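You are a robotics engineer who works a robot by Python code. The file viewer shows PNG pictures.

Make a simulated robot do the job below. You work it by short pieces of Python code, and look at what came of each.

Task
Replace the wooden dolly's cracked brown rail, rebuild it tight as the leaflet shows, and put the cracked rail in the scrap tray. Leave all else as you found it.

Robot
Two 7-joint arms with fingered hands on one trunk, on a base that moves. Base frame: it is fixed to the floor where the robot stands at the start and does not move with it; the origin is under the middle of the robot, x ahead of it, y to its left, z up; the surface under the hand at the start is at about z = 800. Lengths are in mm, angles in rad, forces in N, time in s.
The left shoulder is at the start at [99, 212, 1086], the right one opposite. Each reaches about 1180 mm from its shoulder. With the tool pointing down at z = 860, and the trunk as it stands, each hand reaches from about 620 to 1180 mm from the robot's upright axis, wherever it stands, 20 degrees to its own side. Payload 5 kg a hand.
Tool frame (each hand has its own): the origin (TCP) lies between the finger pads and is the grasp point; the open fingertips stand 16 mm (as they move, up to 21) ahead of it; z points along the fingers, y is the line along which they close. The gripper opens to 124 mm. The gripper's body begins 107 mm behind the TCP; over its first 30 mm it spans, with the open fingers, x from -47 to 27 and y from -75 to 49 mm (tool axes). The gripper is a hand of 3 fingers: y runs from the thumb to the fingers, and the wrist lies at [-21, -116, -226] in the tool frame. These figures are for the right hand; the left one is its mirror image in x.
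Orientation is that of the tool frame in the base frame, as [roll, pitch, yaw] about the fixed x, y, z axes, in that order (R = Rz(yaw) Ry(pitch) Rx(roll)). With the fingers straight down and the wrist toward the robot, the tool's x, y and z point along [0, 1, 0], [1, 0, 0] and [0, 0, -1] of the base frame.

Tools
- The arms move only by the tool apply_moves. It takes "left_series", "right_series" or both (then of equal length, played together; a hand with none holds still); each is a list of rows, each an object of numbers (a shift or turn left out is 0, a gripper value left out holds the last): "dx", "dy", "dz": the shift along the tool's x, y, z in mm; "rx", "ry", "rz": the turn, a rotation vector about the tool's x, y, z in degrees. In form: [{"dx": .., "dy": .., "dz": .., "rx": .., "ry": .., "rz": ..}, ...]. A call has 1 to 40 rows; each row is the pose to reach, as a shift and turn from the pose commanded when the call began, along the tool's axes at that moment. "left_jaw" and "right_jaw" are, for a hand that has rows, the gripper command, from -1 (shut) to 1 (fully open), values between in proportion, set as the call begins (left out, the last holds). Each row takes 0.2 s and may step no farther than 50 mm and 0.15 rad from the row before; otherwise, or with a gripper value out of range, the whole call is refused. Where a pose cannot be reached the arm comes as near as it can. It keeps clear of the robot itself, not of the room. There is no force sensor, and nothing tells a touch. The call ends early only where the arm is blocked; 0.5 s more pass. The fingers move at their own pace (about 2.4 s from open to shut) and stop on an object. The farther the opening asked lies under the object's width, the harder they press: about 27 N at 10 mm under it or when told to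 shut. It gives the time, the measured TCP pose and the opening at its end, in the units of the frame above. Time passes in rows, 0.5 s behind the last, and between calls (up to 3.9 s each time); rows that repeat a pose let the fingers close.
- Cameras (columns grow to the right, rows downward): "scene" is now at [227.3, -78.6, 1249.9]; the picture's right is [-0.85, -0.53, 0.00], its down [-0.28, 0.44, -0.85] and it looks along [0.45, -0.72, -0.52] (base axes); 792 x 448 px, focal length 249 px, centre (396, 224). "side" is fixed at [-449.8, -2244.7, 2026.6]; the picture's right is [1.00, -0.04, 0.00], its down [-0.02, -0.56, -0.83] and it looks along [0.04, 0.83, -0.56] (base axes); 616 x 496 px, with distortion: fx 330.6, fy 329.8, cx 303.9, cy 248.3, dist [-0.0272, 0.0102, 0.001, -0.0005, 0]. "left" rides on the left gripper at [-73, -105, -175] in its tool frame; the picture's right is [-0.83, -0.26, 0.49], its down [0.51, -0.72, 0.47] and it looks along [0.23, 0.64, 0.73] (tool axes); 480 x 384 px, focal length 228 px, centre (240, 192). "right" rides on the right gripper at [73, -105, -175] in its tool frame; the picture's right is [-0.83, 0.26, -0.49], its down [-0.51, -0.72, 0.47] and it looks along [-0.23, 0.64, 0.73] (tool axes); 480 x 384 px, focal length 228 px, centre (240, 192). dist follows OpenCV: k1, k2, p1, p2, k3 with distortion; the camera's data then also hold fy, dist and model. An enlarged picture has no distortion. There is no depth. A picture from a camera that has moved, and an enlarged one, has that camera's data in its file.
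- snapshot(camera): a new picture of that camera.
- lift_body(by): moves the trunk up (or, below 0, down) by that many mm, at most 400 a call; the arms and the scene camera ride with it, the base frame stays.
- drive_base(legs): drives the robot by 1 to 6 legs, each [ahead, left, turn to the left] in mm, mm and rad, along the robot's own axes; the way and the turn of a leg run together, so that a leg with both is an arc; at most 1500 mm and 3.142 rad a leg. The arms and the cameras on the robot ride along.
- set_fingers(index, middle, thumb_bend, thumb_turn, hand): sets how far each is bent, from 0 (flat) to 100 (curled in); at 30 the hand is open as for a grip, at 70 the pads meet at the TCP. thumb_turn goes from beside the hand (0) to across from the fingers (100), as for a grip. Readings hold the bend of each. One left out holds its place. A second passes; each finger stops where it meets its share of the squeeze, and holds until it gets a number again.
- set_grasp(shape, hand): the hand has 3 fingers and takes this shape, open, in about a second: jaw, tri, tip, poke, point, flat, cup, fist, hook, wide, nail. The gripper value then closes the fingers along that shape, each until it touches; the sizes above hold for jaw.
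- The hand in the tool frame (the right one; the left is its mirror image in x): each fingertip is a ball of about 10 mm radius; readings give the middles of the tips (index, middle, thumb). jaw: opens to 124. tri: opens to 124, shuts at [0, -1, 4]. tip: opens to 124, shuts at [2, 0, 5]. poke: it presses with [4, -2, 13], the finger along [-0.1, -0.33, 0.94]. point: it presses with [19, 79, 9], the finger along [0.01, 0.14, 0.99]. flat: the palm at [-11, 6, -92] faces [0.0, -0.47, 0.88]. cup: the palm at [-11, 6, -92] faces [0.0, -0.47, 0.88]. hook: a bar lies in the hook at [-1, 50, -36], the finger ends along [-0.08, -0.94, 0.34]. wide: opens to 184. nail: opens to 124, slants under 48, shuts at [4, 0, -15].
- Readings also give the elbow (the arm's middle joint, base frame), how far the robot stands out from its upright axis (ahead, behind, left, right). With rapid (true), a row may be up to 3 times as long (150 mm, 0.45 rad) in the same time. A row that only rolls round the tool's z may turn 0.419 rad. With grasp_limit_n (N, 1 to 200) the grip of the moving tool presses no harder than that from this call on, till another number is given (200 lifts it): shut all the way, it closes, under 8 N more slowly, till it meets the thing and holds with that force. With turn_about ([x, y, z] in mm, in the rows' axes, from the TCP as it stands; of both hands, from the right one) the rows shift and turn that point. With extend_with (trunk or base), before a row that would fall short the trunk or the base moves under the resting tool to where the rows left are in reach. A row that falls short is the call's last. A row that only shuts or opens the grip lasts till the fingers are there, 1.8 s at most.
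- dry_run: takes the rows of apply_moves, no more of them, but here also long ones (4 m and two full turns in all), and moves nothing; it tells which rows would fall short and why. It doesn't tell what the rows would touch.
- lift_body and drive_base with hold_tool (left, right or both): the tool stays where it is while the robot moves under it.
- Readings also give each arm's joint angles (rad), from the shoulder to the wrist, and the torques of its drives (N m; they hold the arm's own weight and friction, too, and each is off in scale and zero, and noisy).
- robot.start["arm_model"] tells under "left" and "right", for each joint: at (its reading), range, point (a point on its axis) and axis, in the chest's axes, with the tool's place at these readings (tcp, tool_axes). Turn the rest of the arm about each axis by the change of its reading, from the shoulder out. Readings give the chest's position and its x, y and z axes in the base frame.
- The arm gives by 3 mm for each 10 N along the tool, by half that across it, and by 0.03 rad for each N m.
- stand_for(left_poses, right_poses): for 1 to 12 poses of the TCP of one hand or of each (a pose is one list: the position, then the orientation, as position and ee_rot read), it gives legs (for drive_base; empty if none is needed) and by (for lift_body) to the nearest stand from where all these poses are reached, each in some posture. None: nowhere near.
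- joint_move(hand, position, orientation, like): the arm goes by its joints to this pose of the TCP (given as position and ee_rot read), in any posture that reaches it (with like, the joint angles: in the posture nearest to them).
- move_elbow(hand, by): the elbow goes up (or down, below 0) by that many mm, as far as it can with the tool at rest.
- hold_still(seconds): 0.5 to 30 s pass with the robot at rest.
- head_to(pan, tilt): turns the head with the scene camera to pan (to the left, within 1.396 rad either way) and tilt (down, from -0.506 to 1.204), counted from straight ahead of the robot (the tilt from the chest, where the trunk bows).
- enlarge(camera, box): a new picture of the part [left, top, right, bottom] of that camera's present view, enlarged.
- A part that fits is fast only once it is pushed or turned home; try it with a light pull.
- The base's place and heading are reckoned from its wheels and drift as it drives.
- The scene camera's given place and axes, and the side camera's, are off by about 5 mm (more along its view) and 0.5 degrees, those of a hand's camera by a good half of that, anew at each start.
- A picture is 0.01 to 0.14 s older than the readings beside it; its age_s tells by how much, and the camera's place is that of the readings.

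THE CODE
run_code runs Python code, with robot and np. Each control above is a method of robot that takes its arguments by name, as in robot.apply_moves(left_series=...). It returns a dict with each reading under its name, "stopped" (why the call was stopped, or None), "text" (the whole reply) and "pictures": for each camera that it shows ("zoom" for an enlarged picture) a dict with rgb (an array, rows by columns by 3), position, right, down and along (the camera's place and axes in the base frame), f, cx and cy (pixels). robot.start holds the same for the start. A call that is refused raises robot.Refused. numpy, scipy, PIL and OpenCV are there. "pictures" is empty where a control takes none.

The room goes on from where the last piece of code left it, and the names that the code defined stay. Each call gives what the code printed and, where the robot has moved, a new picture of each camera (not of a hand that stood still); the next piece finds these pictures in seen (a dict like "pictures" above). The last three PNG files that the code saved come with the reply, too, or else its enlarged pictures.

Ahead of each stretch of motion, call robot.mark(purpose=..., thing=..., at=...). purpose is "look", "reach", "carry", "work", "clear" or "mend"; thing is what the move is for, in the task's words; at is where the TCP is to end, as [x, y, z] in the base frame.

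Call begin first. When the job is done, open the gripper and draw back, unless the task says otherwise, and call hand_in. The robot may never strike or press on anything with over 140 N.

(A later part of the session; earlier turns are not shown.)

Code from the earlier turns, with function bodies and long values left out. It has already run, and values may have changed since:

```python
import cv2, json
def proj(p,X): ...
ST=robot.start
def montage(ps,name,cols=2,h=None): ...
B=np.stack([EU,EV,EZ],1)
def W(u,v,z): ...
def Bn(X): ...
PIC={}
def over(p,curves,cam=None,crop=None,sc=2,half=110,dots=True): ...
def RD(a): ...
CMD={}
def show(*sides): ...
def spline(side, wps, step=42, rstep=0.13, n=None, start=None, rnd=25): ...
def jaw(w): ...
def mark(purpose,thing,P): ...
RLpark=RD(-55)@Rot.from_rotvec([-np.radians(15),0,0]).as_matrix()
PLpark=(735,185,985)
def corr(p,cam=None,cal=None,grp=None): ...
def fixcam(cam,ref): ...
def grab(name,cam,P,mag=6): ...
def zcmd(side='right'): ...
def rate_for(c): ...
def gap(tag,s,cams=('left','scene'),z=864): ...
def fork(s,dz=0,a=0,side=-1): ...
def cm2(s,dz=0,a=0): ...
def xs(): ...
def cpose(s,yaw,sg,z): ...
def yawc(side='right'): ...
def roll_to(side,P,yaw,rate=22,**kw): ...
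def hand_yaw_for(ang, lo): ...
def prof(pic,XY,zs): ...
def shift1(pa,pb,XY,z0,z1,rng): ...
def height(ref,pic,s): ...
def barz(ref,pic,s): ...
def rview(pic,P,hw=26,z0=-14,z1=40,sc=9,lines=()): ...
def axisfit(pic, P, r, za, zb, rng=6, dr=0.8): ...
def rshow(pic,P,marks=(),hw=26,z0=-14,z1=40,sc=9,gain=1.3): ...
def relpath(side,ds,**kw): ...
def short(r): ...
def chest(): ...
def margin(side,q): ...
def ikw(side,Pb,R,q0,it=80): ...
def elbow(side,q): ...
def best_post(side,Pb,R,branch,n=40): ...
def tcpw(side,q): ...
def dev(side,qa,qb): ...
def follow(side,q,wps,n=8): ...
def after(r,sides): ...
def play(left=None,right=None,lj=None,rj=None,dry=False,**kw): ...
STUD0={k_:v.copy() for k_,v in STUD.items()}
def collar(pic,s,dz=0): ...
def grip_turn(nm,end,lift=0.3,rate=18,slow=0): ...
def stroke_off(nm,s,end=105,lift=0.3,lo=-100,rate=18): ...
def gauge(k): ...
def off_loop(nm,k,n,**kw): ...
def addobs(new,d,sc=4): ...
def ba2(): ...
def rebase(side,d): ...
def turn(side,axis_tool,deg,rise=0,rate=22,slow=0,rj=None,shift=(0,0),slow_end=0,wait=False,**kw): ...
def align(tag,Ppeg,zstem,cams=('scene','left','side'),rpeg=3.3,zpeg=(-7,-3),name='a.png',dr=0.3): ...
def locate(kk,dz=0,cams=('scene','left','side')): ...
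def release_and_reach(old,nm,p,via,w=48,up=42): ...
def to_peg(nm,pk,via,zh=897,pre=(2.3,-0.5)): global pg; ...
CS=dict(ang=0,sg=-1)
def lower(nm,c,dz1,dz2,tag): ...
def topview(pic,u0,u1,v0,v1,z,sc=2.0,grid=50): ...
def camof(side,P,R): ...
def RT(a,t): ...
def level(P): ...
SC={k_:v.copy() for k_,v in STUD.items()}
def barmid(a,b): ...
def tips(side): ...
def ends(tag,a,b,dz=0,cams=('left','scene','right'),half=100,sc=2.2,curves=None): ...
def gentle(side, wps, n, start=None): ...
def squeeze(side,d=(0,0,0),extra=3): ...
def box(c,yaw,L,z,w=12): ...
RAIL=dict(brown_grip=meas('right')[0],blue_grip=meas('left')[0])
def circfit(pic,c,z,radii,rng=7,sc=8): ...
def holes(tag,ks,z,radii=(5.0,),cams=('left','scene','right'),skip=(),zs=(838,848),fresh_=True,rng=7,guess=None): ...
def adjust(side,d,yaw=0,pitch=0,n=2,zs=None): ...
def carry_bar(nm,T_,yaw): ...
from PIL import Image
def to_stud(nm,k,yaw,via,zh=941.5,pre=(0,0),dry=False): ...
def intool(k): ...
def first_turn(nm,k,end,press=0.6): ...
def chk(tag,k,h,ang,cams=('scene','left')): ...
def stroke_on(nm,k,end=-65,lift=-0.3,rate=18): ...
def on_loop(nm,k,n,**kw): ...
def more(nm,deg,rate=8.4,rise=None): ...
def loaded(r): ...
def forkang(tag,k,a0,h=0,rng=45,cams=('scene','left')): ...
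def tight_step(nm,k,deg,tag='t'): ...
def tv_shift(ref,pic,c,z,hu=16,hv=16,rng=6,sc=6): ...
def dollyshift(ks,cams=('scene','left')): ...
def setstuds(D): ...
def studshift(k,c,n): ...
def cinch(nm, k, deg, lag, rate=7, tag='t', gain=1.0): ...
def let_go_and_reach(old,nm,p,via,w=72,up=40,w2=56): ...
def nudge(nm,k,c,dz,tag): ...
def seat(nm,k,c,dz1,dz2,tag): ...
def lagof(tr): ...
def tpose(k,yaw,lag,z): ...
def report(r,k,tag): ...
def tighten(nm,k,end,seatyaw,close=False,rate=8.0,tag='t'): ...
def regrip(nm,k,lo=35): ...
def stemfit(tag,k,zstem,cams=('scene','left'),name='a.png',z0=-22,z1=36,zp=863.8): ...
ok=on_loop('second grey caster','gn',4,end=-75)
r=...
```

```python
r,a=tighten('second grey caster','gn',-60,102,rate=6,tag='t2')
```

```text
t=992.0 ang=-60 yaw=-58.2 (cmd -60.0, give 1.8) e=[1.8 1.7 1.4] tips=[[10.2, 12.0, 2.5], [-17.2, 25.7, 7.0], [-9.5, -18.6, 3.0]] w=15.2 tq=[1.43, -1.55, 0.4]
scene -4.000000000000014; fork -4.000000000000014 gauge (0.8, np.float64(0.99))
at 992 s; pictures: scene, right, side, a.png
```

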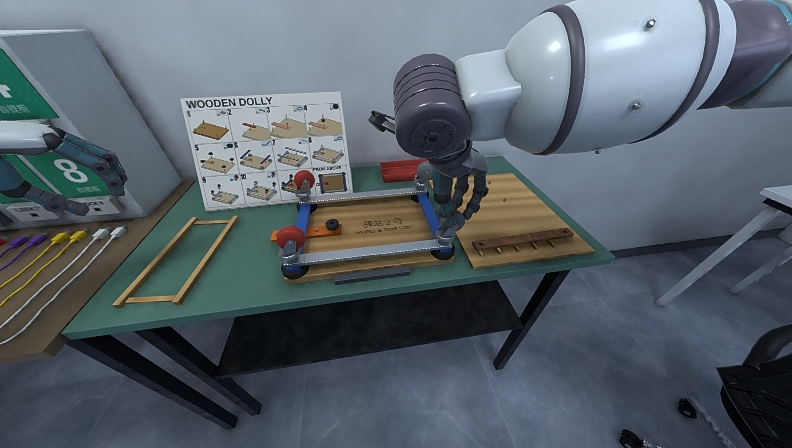

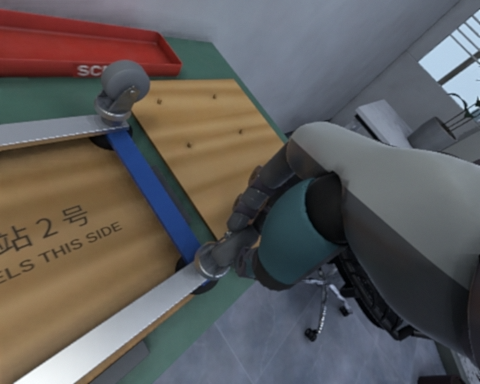

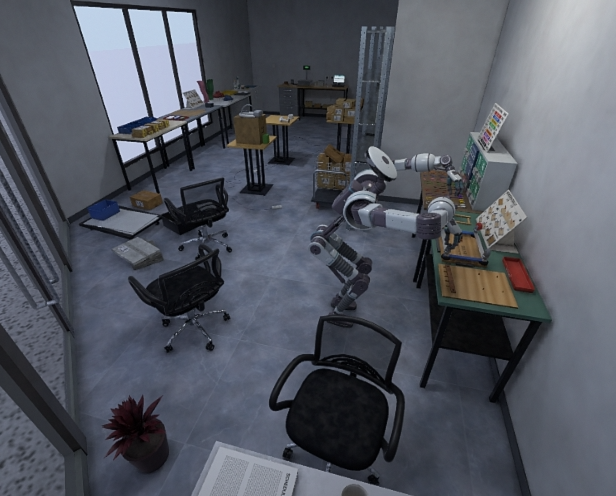

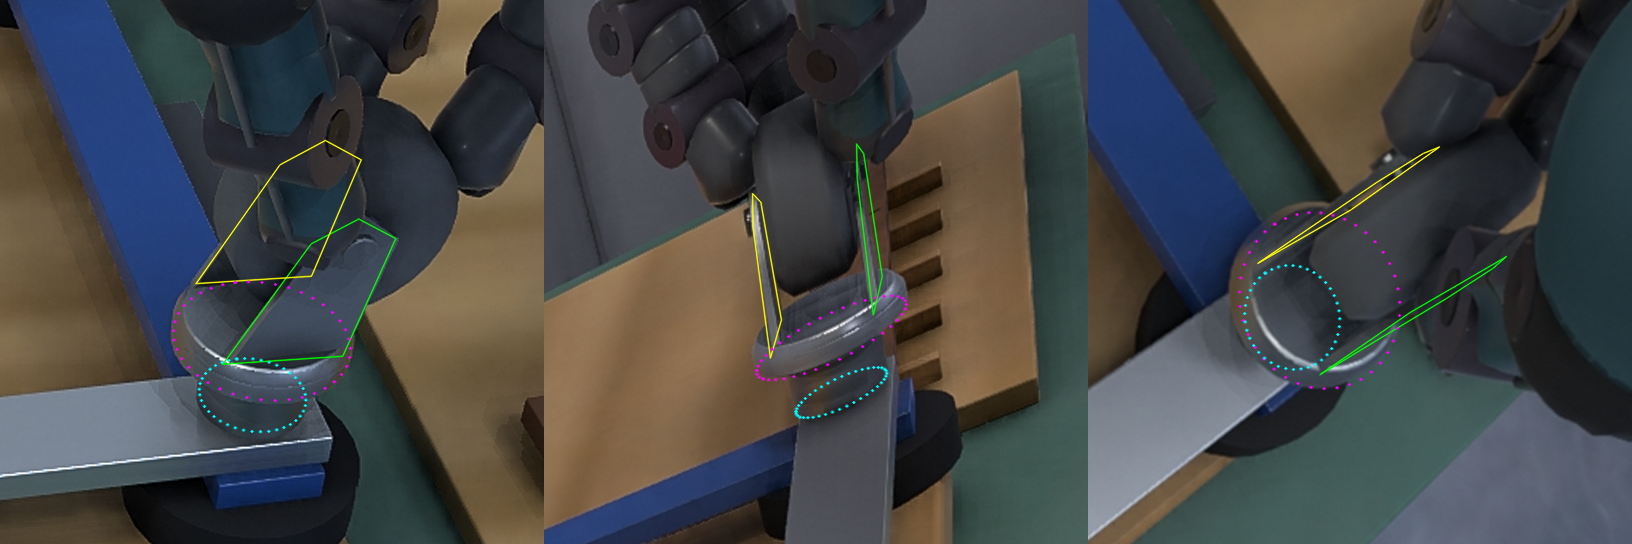

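```python
def planeview(pic,u0,u1,z0,z1,v,sc=5):
    q=corr(PIC[pic]);Z,U=np.meshgrid(np.arange(z1,z0,-1/sc),np.arange(u1,u0,-1/sc),indexing='ij')
    X=np.stack([U,np.full_like(U,v),Z],-1);uv=proj(q,X.reshape(-1,3)@B.T).reshape(*U.shape,2).astype(np.float32)
    im=np.clip(cv2.remap(np.asarray(q['rgb']).astype(np.uint8),uv[...,0],uv[...,1],cv2.INTER_CUBIC)*1.5,0,255).astype(np.uint8)
    return im
im=planeview('pk1_left',833.7-75,833.7+75,880.8-25,880.8+60,-571.3)
for y in range(-70,71,10): im[::5,int((75-y)*5)]=(255,255,0);cv2.putText(im,str(y),(int((75-y)*5)+2,12),0,0.4,(255,255,0),1)
for z in range(-20,60,10): im[int((60-z)*5),::5]=(255,255,0);cv2.putText(im,str(z),(2,int((60-z)*5)-2),0,0.4,(255,255,0),1)
grab('br_scene','scene',[659,-655,820],6)
print(RAIL)
t1=topview('br_scene',600,710,-800,-510,823,3,grid=20)
montage([im,t1],'a.png',2)
montage([topview(n,980,1150,-690,-330,829,2.6,grid=25) for n in('tray_right','tray_scene')],'b.png',1)
```

```text
{'brown_grip': array([ 761.6, -450.8,  843.9]), 'blue_grip': array([807.6, 127.9, 819.6]), 'brown_rest': (array([ 658.7, -651.8,  824.7]), array([ 659.6, -651.3,  824.5]))}
at 992 s; pictures: a.png, b.png
```

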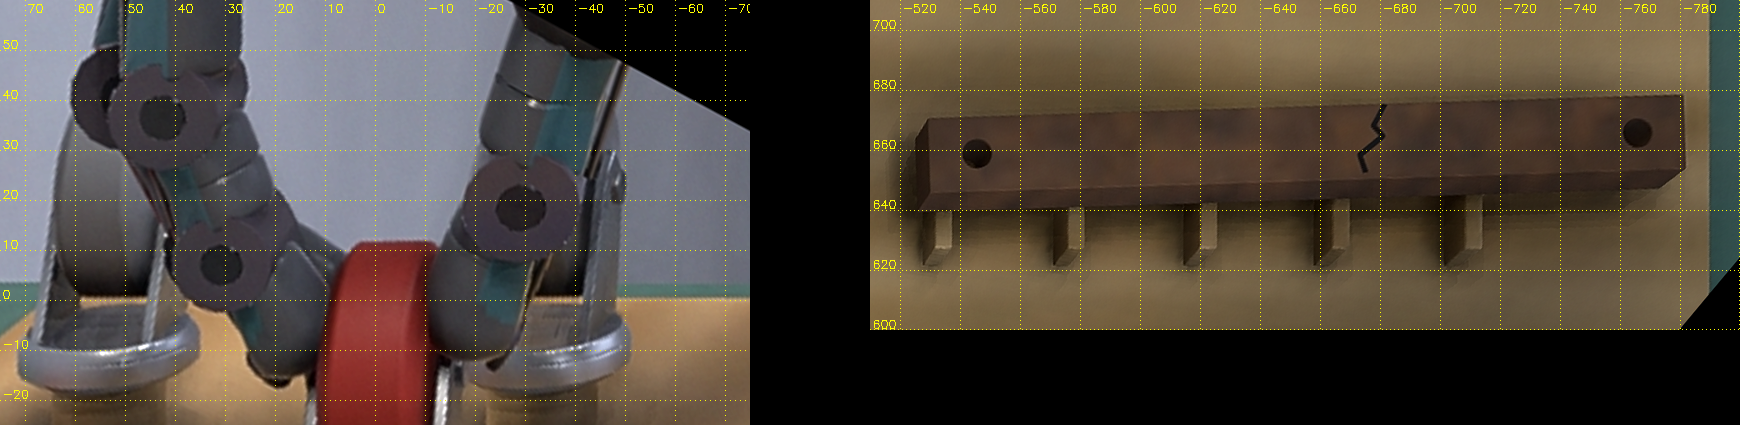

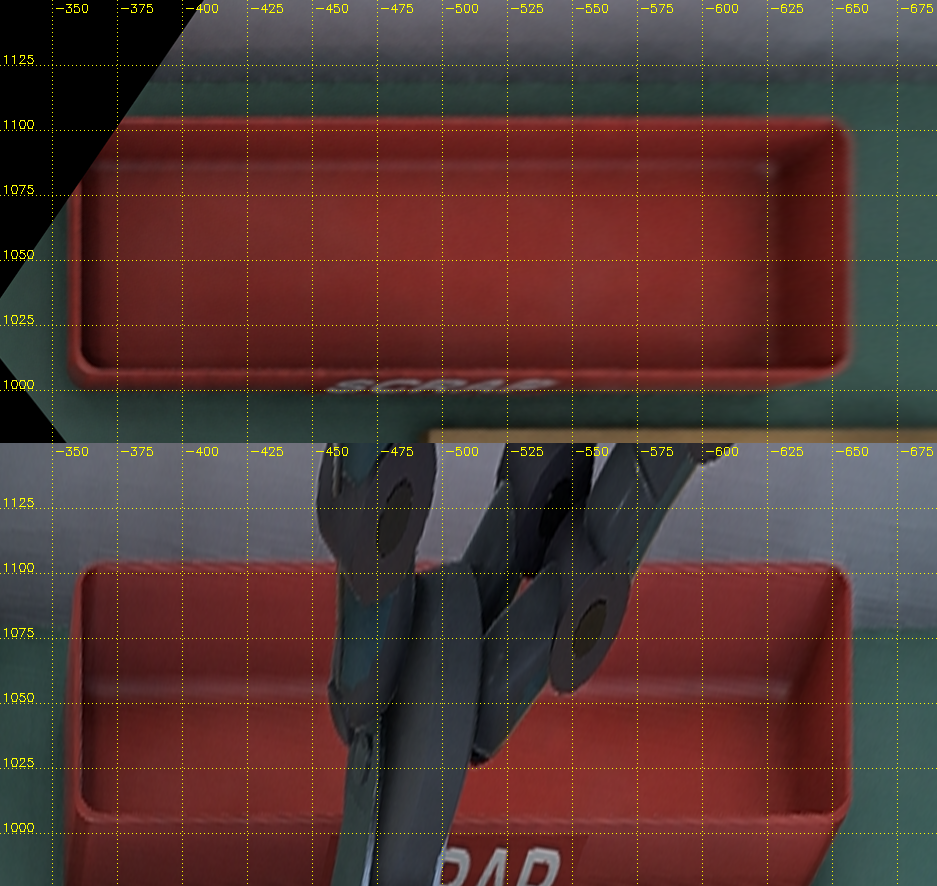

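```python
TRAY=np.array([1055,-507.5])
pg_=(np.array([662.5,-652,827.]),RD(1.8))
pt=(np.array([1052.5,-504,818.5]),RD(0))
s2=spline('right',[((660,-560,965),RD(-35)),(pg_[0]+[0,4,60],RD(-2)),pg_,((662,-652,855),pg_[1]),((760,-655,885),RD(1)),((950,-640,890),RD(0)),((1040,-530,880),RD(0)),(pt[0]+[0,0,40],pt[1]),pt],start=(CMD['right'][0]+[0,0,40],CMD['right'][1]),n=39)
d=play(right=[(CMD['right'][0]+[0,0,40],CMD['right'][1])]+s2,dry=True)
if not short(d):
    r=let_go_and_reach('second grey caster','cracked brown rail',pg_,[((657,-530,968),RD(-42)),((661,-635,915),RD(-8))],w2=44)
    for c in('scene','left'): grab('t_'+c,c,[*SC['gn'],890],6)
    a=forkang('t','gn',-10,rng=25);print(a,gauge('gn'))
    T=[over('t_scene',cm2(SC['gn'],-0.8,a),crop=[*SC['gn'],890],half=170,sc=1.3)]
    for c in('scene','right','side'):
        grab('br_'+c,c,[662,-652,825],6 if c!='right' else 3);T.append(over('br_'+c,[np.array([[662.3+12*i+j*0.031*-1,-655.5+j,823] for i,j in((1,-126),(1,126),(-1,126),(-1,-126),(1,-126))])],crop=[662,-652,825],half=170,sc=1.3))
    montage(T,'a.png',4)
```

```text
40 rows: every row is in reach
right fingertips at the last pose, as now bent (base frame): [[879.0, -778.0, 816.0], [885.0, -808.0, 812.0], [844.0, -788.0, 816.0]]
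14 rows: every row is in reach
right fingertips at the last pose, as now bent (base frame): [[463.0, -808.0, 824.0], [470.0, -838.0, 820.0], [428.0, -819.0, 824.0]]
right t=997.5 P=[ 663.5 -650.2  826.7] yaw=1.8 err=[ 1.   1.8 -0.3] rerr(mrad)=[ 1.1 -1.6  0.8] w=42.8 stop=None
[2.433, 1.443, -1.888, 2.217, 1.049, -1.025, 0.89] [-78.8, -971.9, 1094.2]
scene -3.0; left 2.0; 1.0 (0.8, np.float64(0.99))
at 997 s; pictures: scene, right, side, a.png
```

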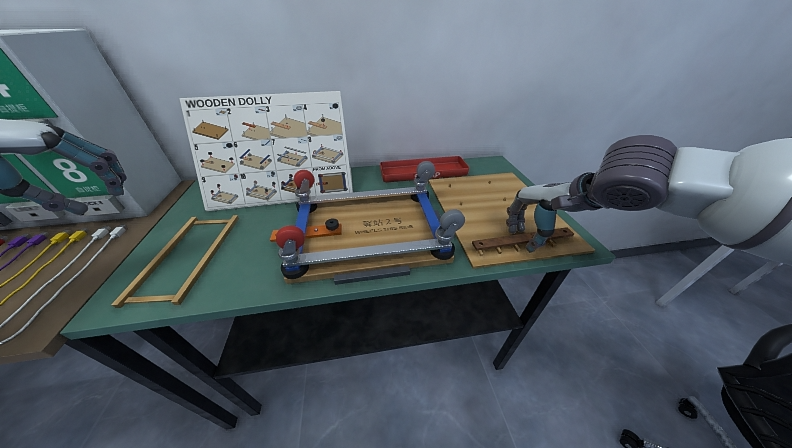

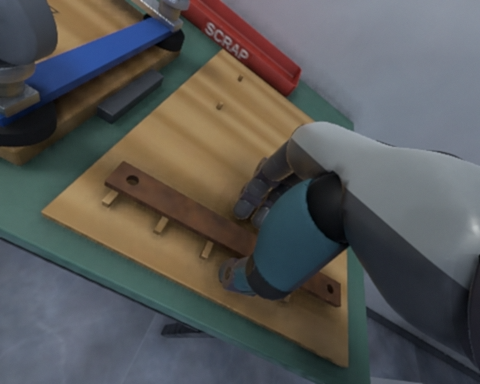

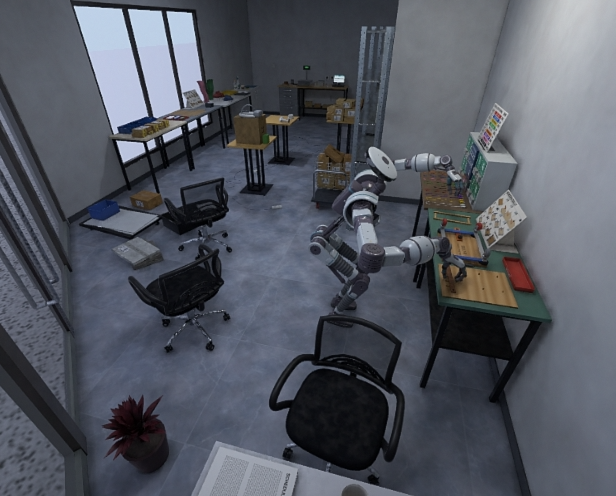

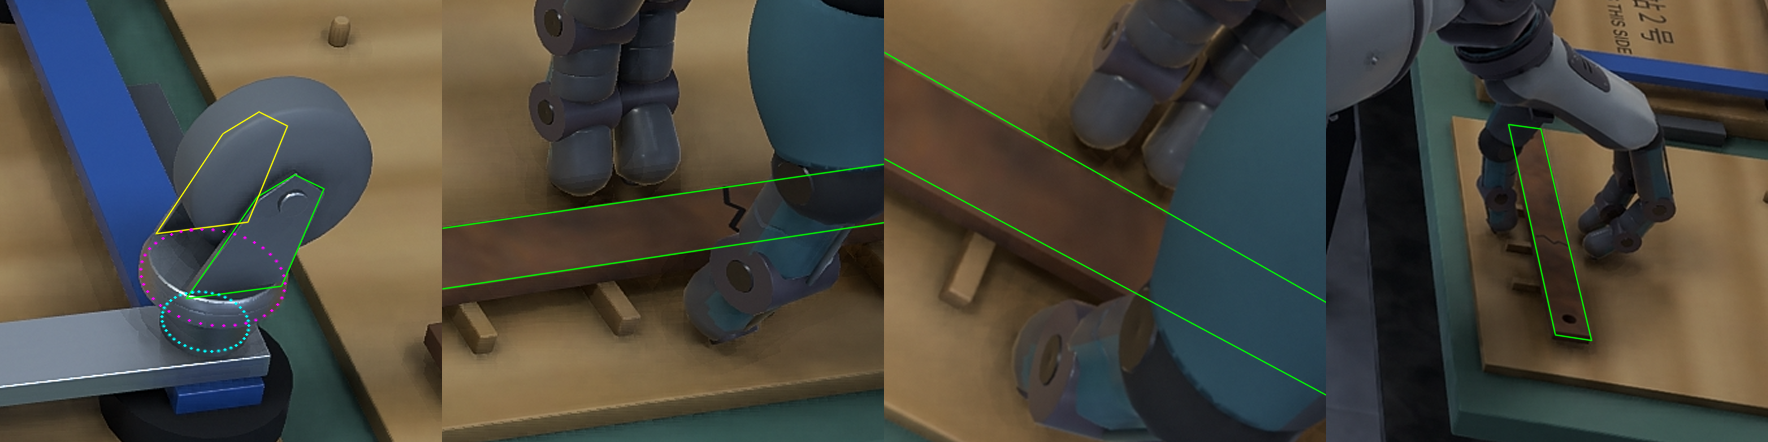

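```python
mark('reach','cracked brown rail',Bn(CMD['right'][0]))
r=squeeze('right',extra=3)
if 15<r['right_gripper_width']<27:
    P0=Bn(CMD['right'][0]);R0=CMD['right'][1]
    ser=[(W(*(P0+[0,0,d])),R0) for d in(4,12,24)]
    ph=pt[0]+[0,0,36]
    ser+=gentle('right',[((700,-654,880),RD(1.5)),((800,-655,890),RD(1)),((950,-640,892),RD(0)),((1035,-535,882),RD(0)),(ph,pt[1])],19,start=ser[-1])
    print(max(np.linalg.norm(ser[i+1][0]-ser[i][0]) for i in range(len(ser)-1)))
    mark('carry','cracked brown rail',ph)
    r=play(right=ser);show('right');print(r['right_fingertips'],r['right_joint angles'],r['right_elbow'])
    T=[]
    for c in('scene','right','side'):
        q=grab('tr_'+c,c,[*TRAY,835],{'scene':6,'right':1.5,'side':6}[c]);T.append(over('tr_'+c,[np.array([[TRAY[0]+46*i,TRAY[1]+145*j,829] for i,j in((1,-1),(1,1),(-1,1),(-1,-1),(1,-1))])],sc=0.9 if c=='scene' else 1.0))
    montage(T,'a.png',2)
```

```text
right t=999.4 P=[ 663.6 -650.   826.9] yaw=1.7 err=[ 1.1  2.  -0.1] rerr(mrad)=[ 1.  -1.6 -1.2] w=16.5 stop=None
[[7.7, 17.5, 5.0], [-14.8, 18.2, 4.9], [0.1, -22.4, 4.1]]
41.758867735237835
right t=1004.3 P=[1054.9 -504.4  855.2] yaw=0.0 err=[ 2.4 -0.4  0.7] rerr(mrad)=[-1.   4.6  0.2] w=15.6 stop=None
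[[7.7, 17.5, 5.0], [-15.4, 18.0, 5.1], [1.3, -21.4, 4.6]] [2.328, 0.552, -1.815, 1.087, 1.37, -0.916, 0.651] [310.8, -831.1, 1123.8]
at 1004 s; pictures: scene, right, side, a.png
```

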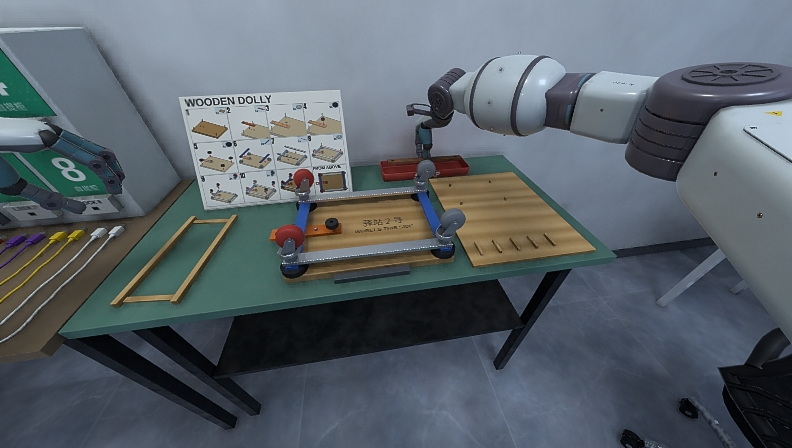

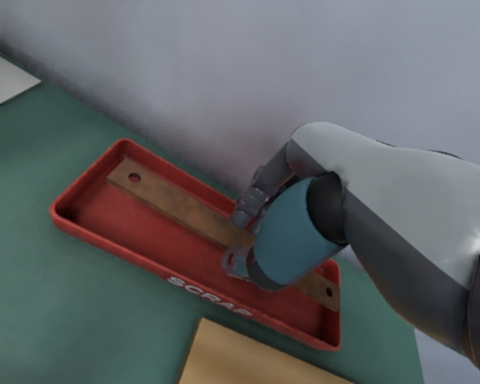

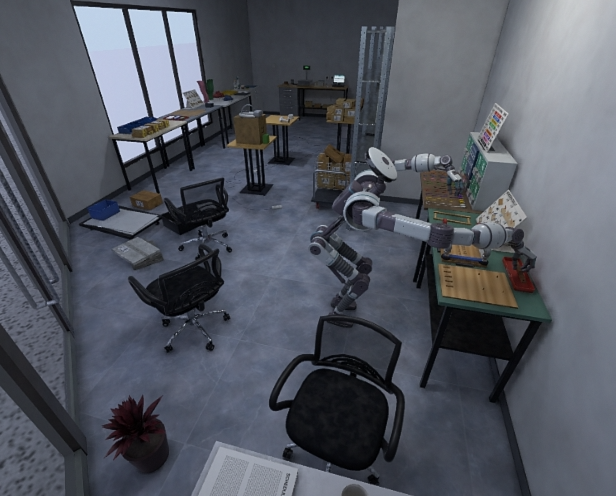

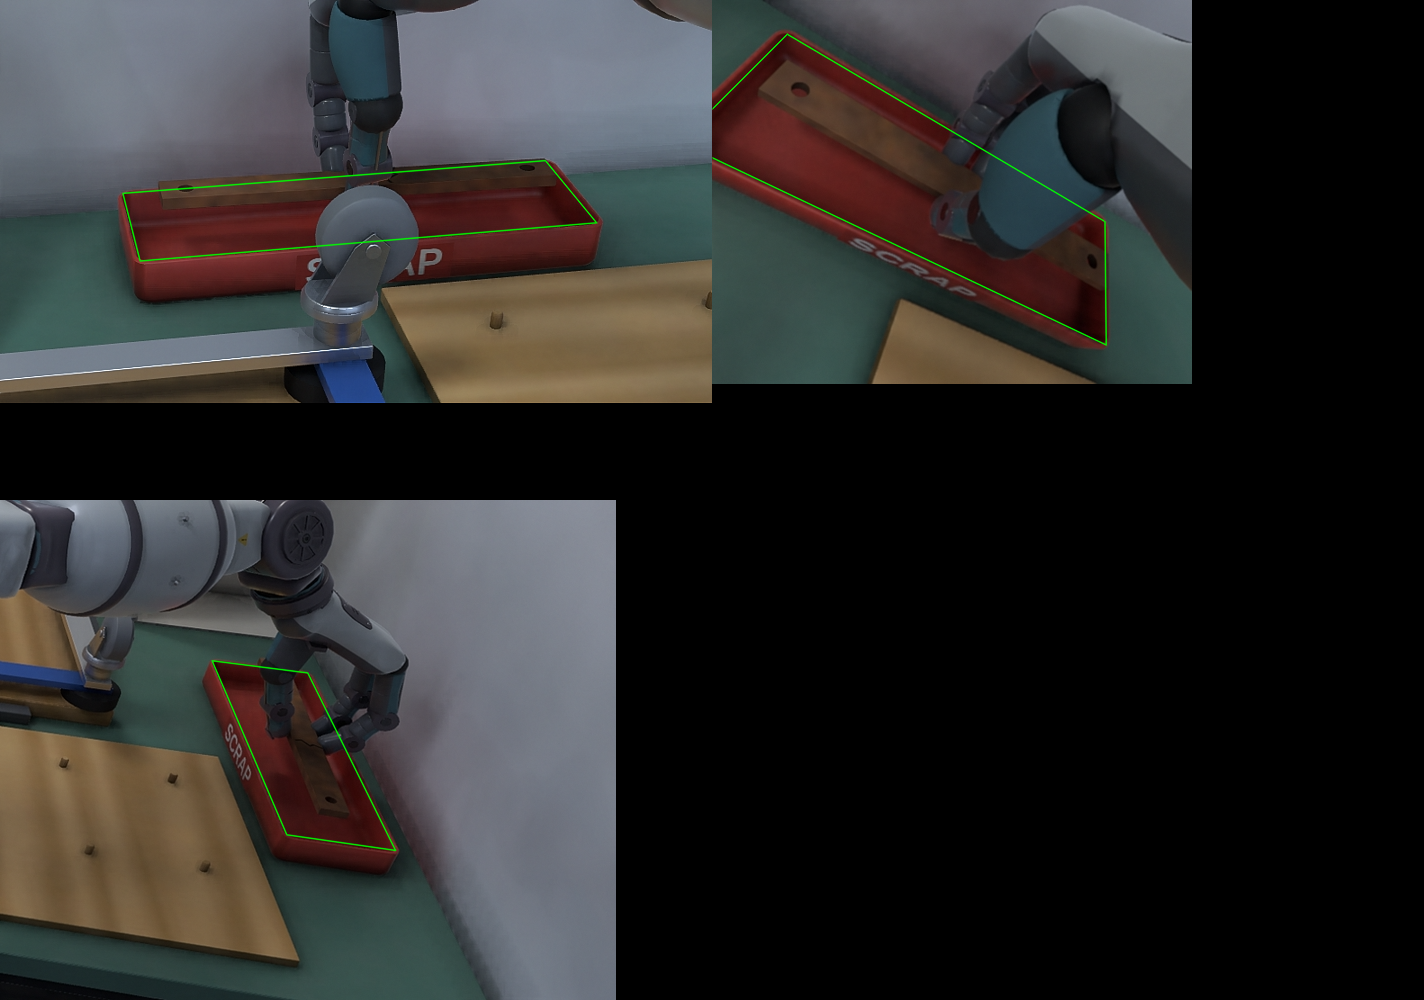

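```python
tgt=np.array([1049.8,-502,819.0])
mark('carry','cracked brown rail',tgt)
P0=Bn(CMD['right'][0])
ser=[(W(tgt[0],tgt[1],z),RD(0)) for z in(849,838,828,822,819)]
r=play(right=ser);show('right');print(r['right_fingertips'])
T=[]
for c in('scene','right','side'):
    q=grab('tr_'+c,c,[*TRAY,825],{'scene':6,'right':1.5,'side':6}[c]);T.append(over('tr_'+c,[np.array([[TRAY[0]+46*i,TRAY[1]+145*j,829] for i,j in((1,-1),(1,1),(-1,1),(-1,-1),(1,-1))])],sc=0.9 if c=='scene' else 1.0))
montage(T,'a.png',2)
```

```text
right t=1005.6 P=[1049.9 -501.5  820.1] yaw=0.0 err=[0.1 0.5 1.1] rerr(mrad)=[1.  2.6 0.2] w=15.9 stop=None
[[7.7, 17.5, 5.0], [-15.4, 18.0, 5.1], [1.3, -21.4, 4.6]]
at 1006 s; pictures: scene, right, side, a.png
```

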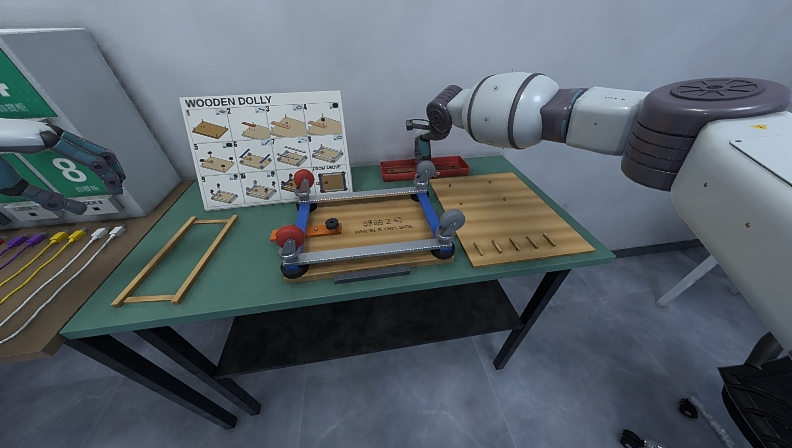

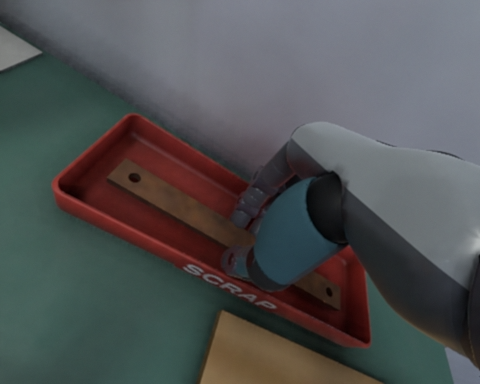

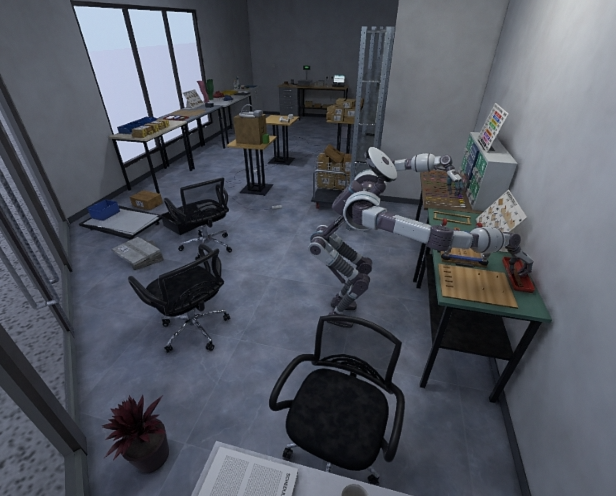

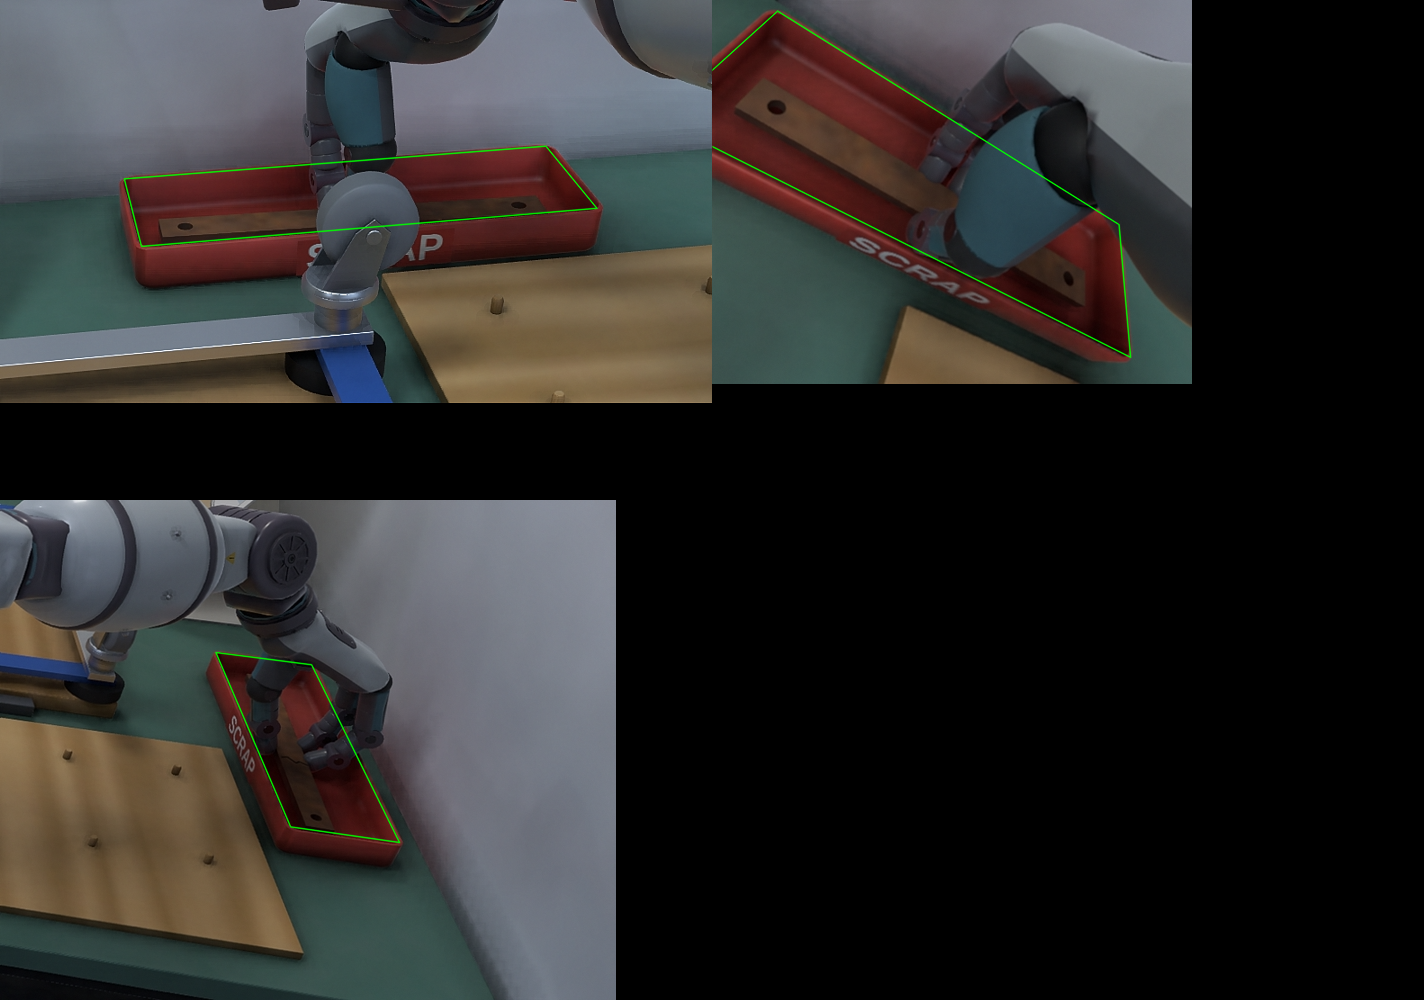

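```python
P0=Bn(CMD['right'][0]);R0=CMD['right'][1]
s1=[(W(*(P0+[1.0,0,-1.0])),R0)]*2+[(W(*(P0+[1.5,0,6])),R0),(W(*(P0+[1.5,0,24])),R0),(W(*(P0+[0,0,55])),R0)]
Pend=np.array([760,-690,1010.])
s2=spline('right',[((1010,-560,930),RT(5,2)),((900,-650,990),RT(15,6)),(Pend,RT(25,10))],start=s1[-1])
d=play(right=s1+s2,dry=True)
if not short(d):
    mark('clear','cracked brown rail',P0+[0,0,55]);r=play(right=s1,rj=jaw(29.5));show('right')
    if not r['bad']:
        mark('clear','cracked brown rail',Pend);r=play(right=s2,rj=jaw(100));show('right')
        T=[]
        for c in('scene','side'):
            q=grab('tr_'+c,c,[*TRAY,825],6);T.append(over('tr_'+c,[np.array([[TRAY[0]+46*i,TRAY[1]+145*j,829] for i,j in((1,-1),(1,1),(-1,1),(-1,-1),(1,-1))])],sc=1.0))
        montage(T,'a.png',2)
```

```text
16 rows: every row is in reach
right fingertips at the last pose, as now bent (base frame): [[548.0, -868.0, 1008.0], [551.0, -892.0, 1008.0], [511.0, -881.0, 1003.0]]
right t=1007.2 P=[1048.5 -503.3  872.4] yaw=0.0 err=[-1.3 -1.3 -1.6] rerr(mrad)=[-1.   4.6  0.2] w=28.3 stop=None
right t=1009.8 P=[ 760.3 -690.2 1009.9] yaw=25.2 err=[ 0.3 -0.2 -0.1] rerr(mrad)=[ 0.3 -5.4  2.9] w=99.4 stop=None
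at 1010 s; pictures: scene, right, side, a.png
```

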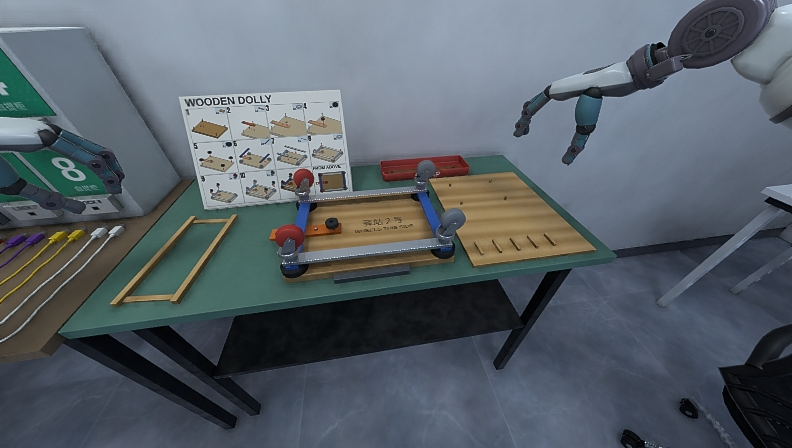

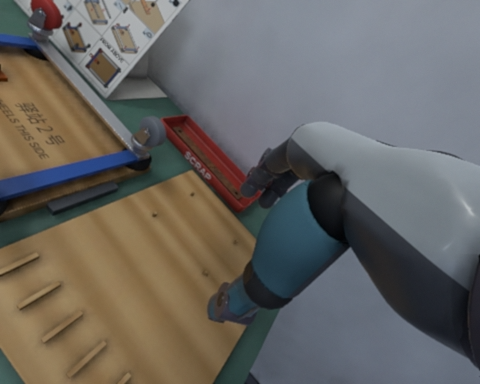

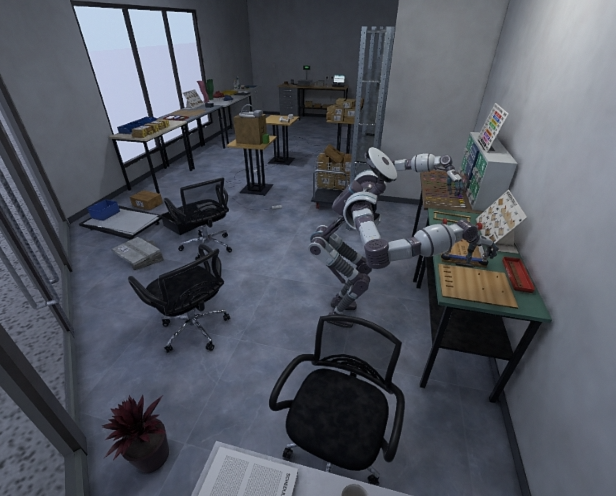

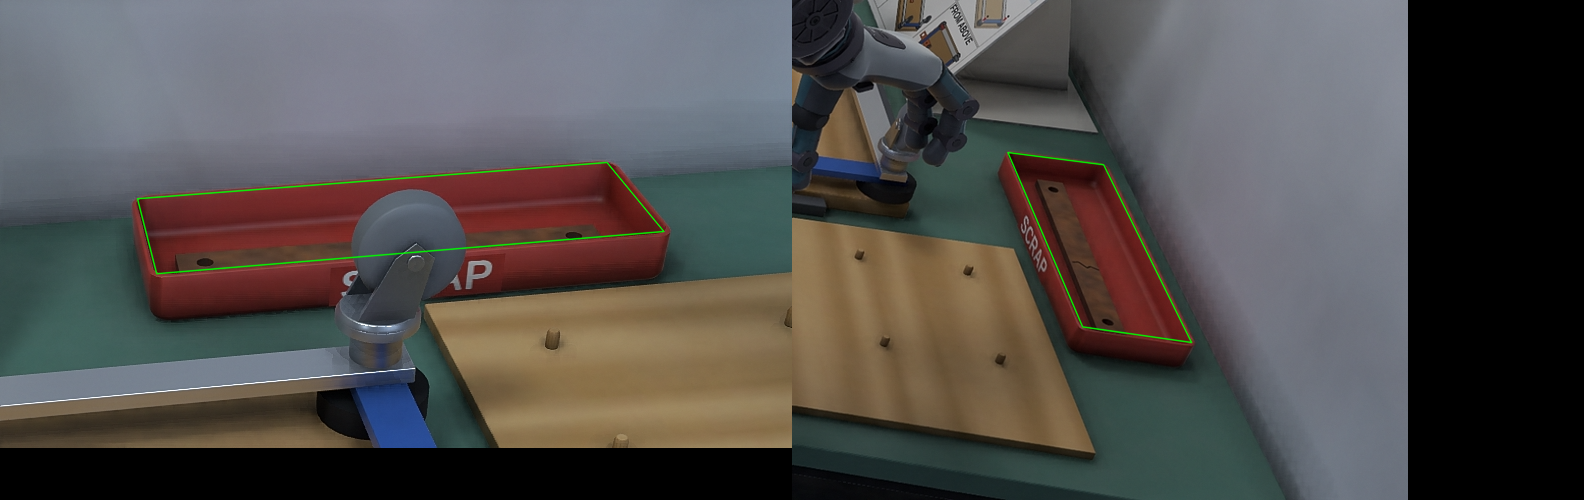

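```python
T=[]
for k in('rn','rf','gn','gf'):
    grab('fin_'+k,'scene',[*SC[k],870],6);print(k,gauge(k))
    T.append(rshow('ref_'+k+'_scene',[*STUD0[k],850],hw=34,z0=-50,z1=40,sc=5))
    T.append(rshow('fin_'+k,[*SC[k],850],hw=34,z0=-50,z1=40,sc=5))
montage(T,'a.png',4)
z=robot.enlarge(camera='scene',box=[250,140,490,300])['pictures']['zoom']
Image.fromarray(z['rgb']).resize((1300,int(1300*z['rgb'].shape[0]/z['rgb'].shape[1])),Image.LANCZOS).save('b.png')
s0=robot.start['pictures']['side']['rgb'];s1_=robot.snapshot(camera='side')['pictures']['side']['rgb']
montage([cv2.resize(np.asarray(x)[170:340,400:570],None,fx=4,fy=4,interpolation=cv2.INTER_CUBIC) for x in(s0,s1_)],'c.png',2)
```

```text
rn (-0.5, np.float64(0.89))
rf (-0.1, np.float64(1.0))
gn (0.7, np.float64(0.99))
gf (0.2, np.float64(0.99))
at 1010 s; pictures: a.png, b.png, c.png
```

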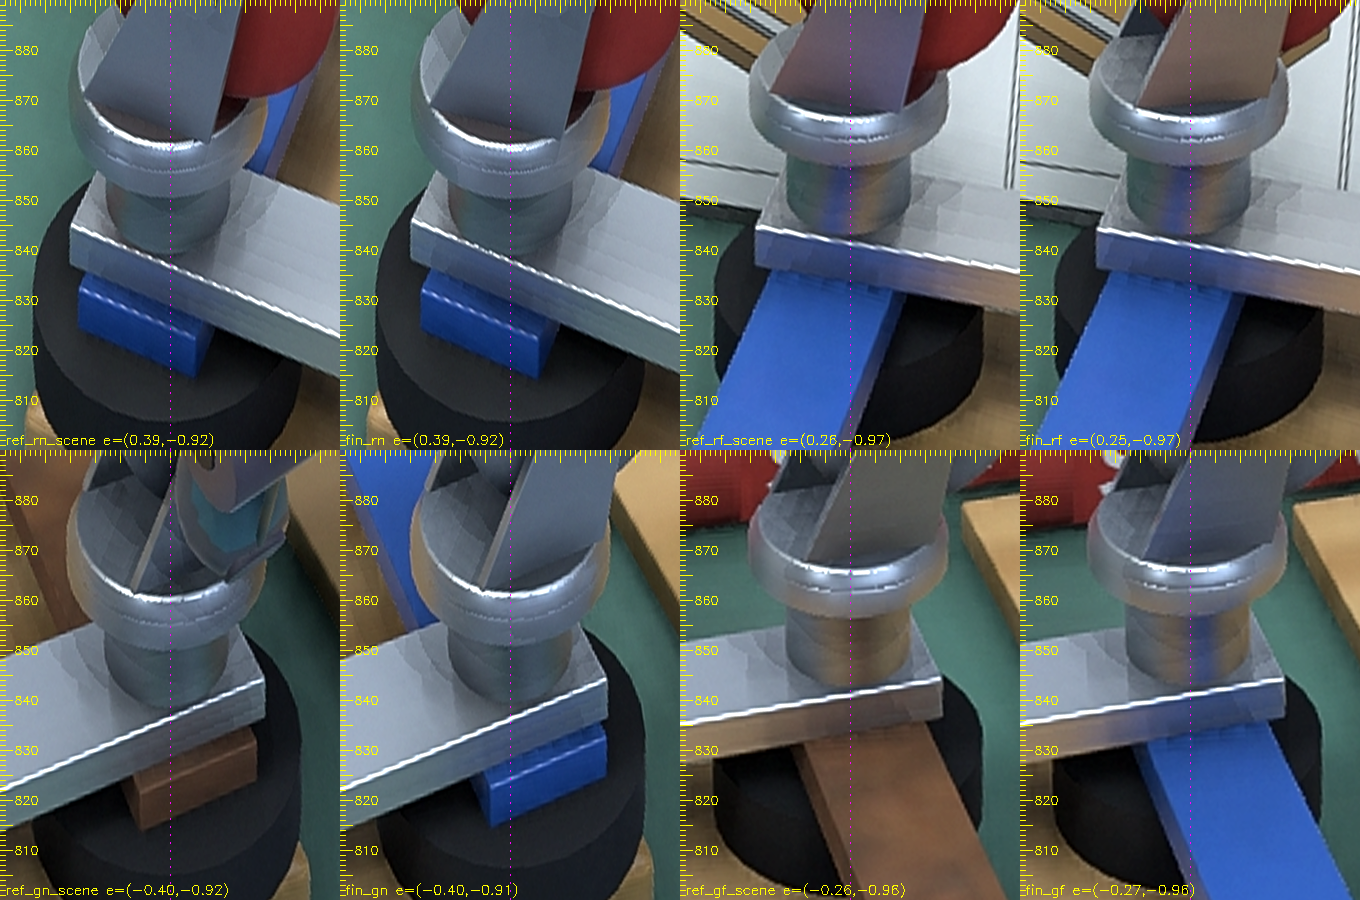

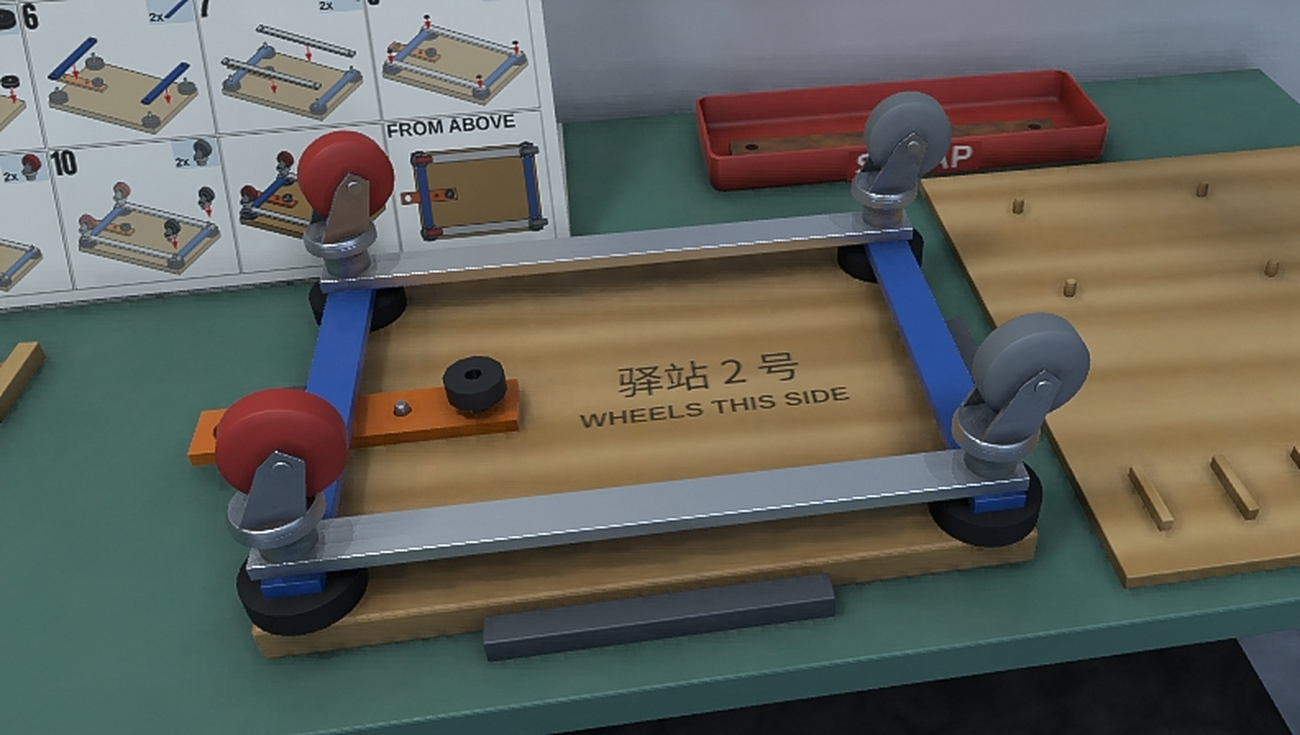

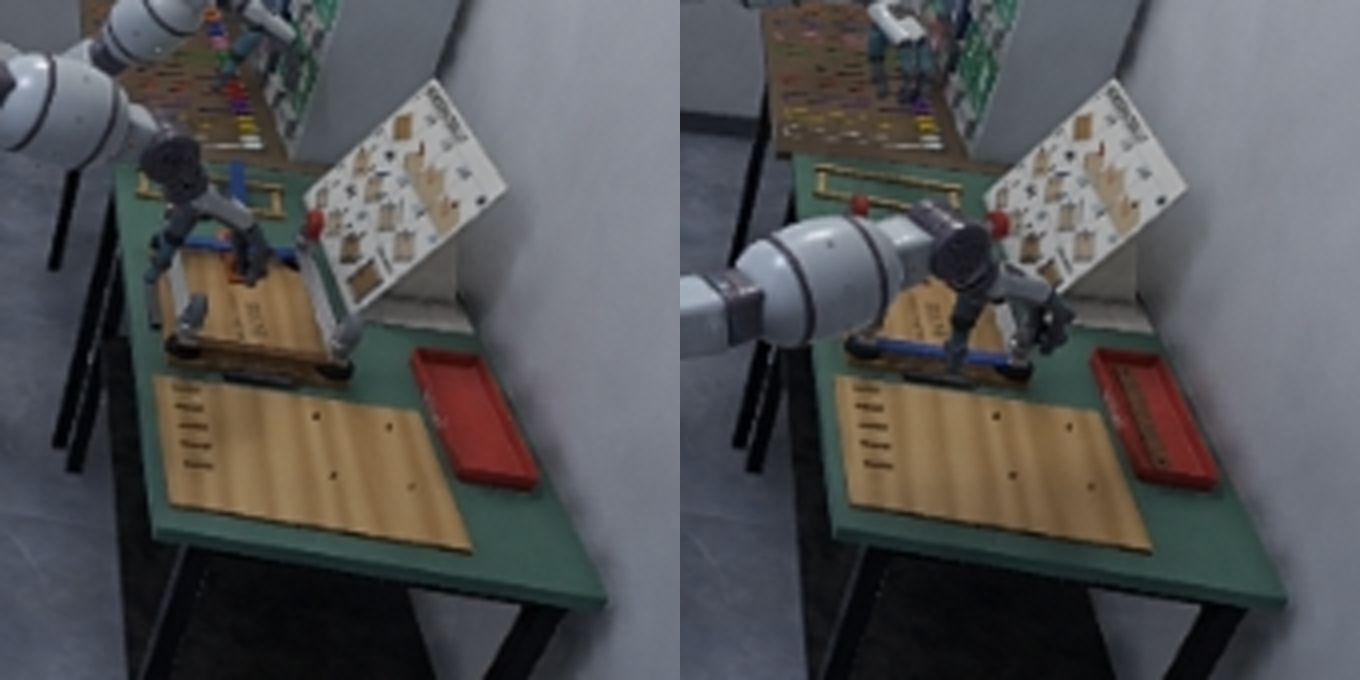

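```python
def relshift(a,b,Pa,Pb,za,zb,x0,x1,sc=20):
    hw=36
    f=lambda im:(lambda g:cv2.GaussianBlur(g,(0,0),4)-cv2.GaussianBlur(g,(0,0),20))(np.log(im.astype(np.float32).mean(2)+15))
    A=f(rview(a,Pa,hw,-55,40,sc)[0]);Bm=f(rview(b,Pb,hw,-55,40,sc)[0])
    y0,y1=int((890-zb)*sc),int((890-za)*sc);c0,c1=int((x0+hw)*sc),int((x1+hw)*sc);m_=30
    m=cv2.matchTemplate(Bm[y0-m_:y1+m_,c0-m_:c1+m_],A[y0:y1,c0:c1],cv2.TM_CCOEFF_NORMED);i,j=np.unravel_index(m.argmax(),m.shape)
    return round((j-m_)/sc,2),round(-(i-m_)/sc,2),round(float(m.max()),2)
for k in('rn','rf','gn','gf'):
    a,b='ref_'+k+'_scene','fin_'+k;Pa=[*STUD0[k],850];Pb=[*SC[k],850]
    near=k[1]=='n'
    print(k,'collar',relshift(a,b,Pa,Pb,*((853,862) if near else (859,867)),-15,15),
      'bar',relshift(a,b,Pa,Pb,*((828,846) if near else (836,846)),*((-24,-13) if k[0]=='r' else (13,24))),
      'puck',relshift(a,b,Pa,Pb,*((800,830) if near else (803,828)),*({'rn':(-31,-20),'rf':(14,31),'gn':(21,31),'gf':(-31,-12)}[k])))
```

```text
rn collar (np.float64(0.35), np.float64(-0.2), 0.89) bar (np.float64(0.2), np.float64(0.95), 0.69) puck (np.float64(0.5), np.float64(-0.1), 0.97)
rf collar (np.float64(0.05), np.float64(0.05), 0.95) bar (np.float64(0.25), np.float64(-0.4), 0.89) puck (np.float64(0.0), np.float64(0.2), 0.92)
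gn collar (np.float64(1.15), np.float64(0.85), 0.89) bar (np.float64(0.55), np.float64(0.0), 0.69) puck (np.float64(0.75), np.float64(1.1), 0.94)
gf collar (np.float64(-0.35), np.float64(0.45), 0.95) bar (np.float64(0.45), np.float64(-0.05), 0.89) puck (np.float64(0.0), np.float64(0.6), 0.87)
at 1010 s; pictures: none, as the robot has not moved
```

```python
Pe=np.array(PLpark,float)+[-45,10,25]
mark('clear','wooden dolly',Pe)
r=play(left=gentle('left',[(Pe,RLpark)],4),lj=jaw(100));show()
```

```text
left t=1011.1 P=[ 689.7  193.9 1010.3] yaw=-55.1 err=[-0.3 -1.1  0.3] rerr(mrad)=[-4.7 -3.3 -1.9] w=98.4 stop=None
right t=1011.1 P=[ 760.8 -690.2 1009.5] yaw=25.2 err=[ 0.8 -0.2 -0.5] rerr(mrad)=[ 2.2 -2.3  2.9] w=99.4 stop=None
at 1011 s; pictures: scene, left, side
```

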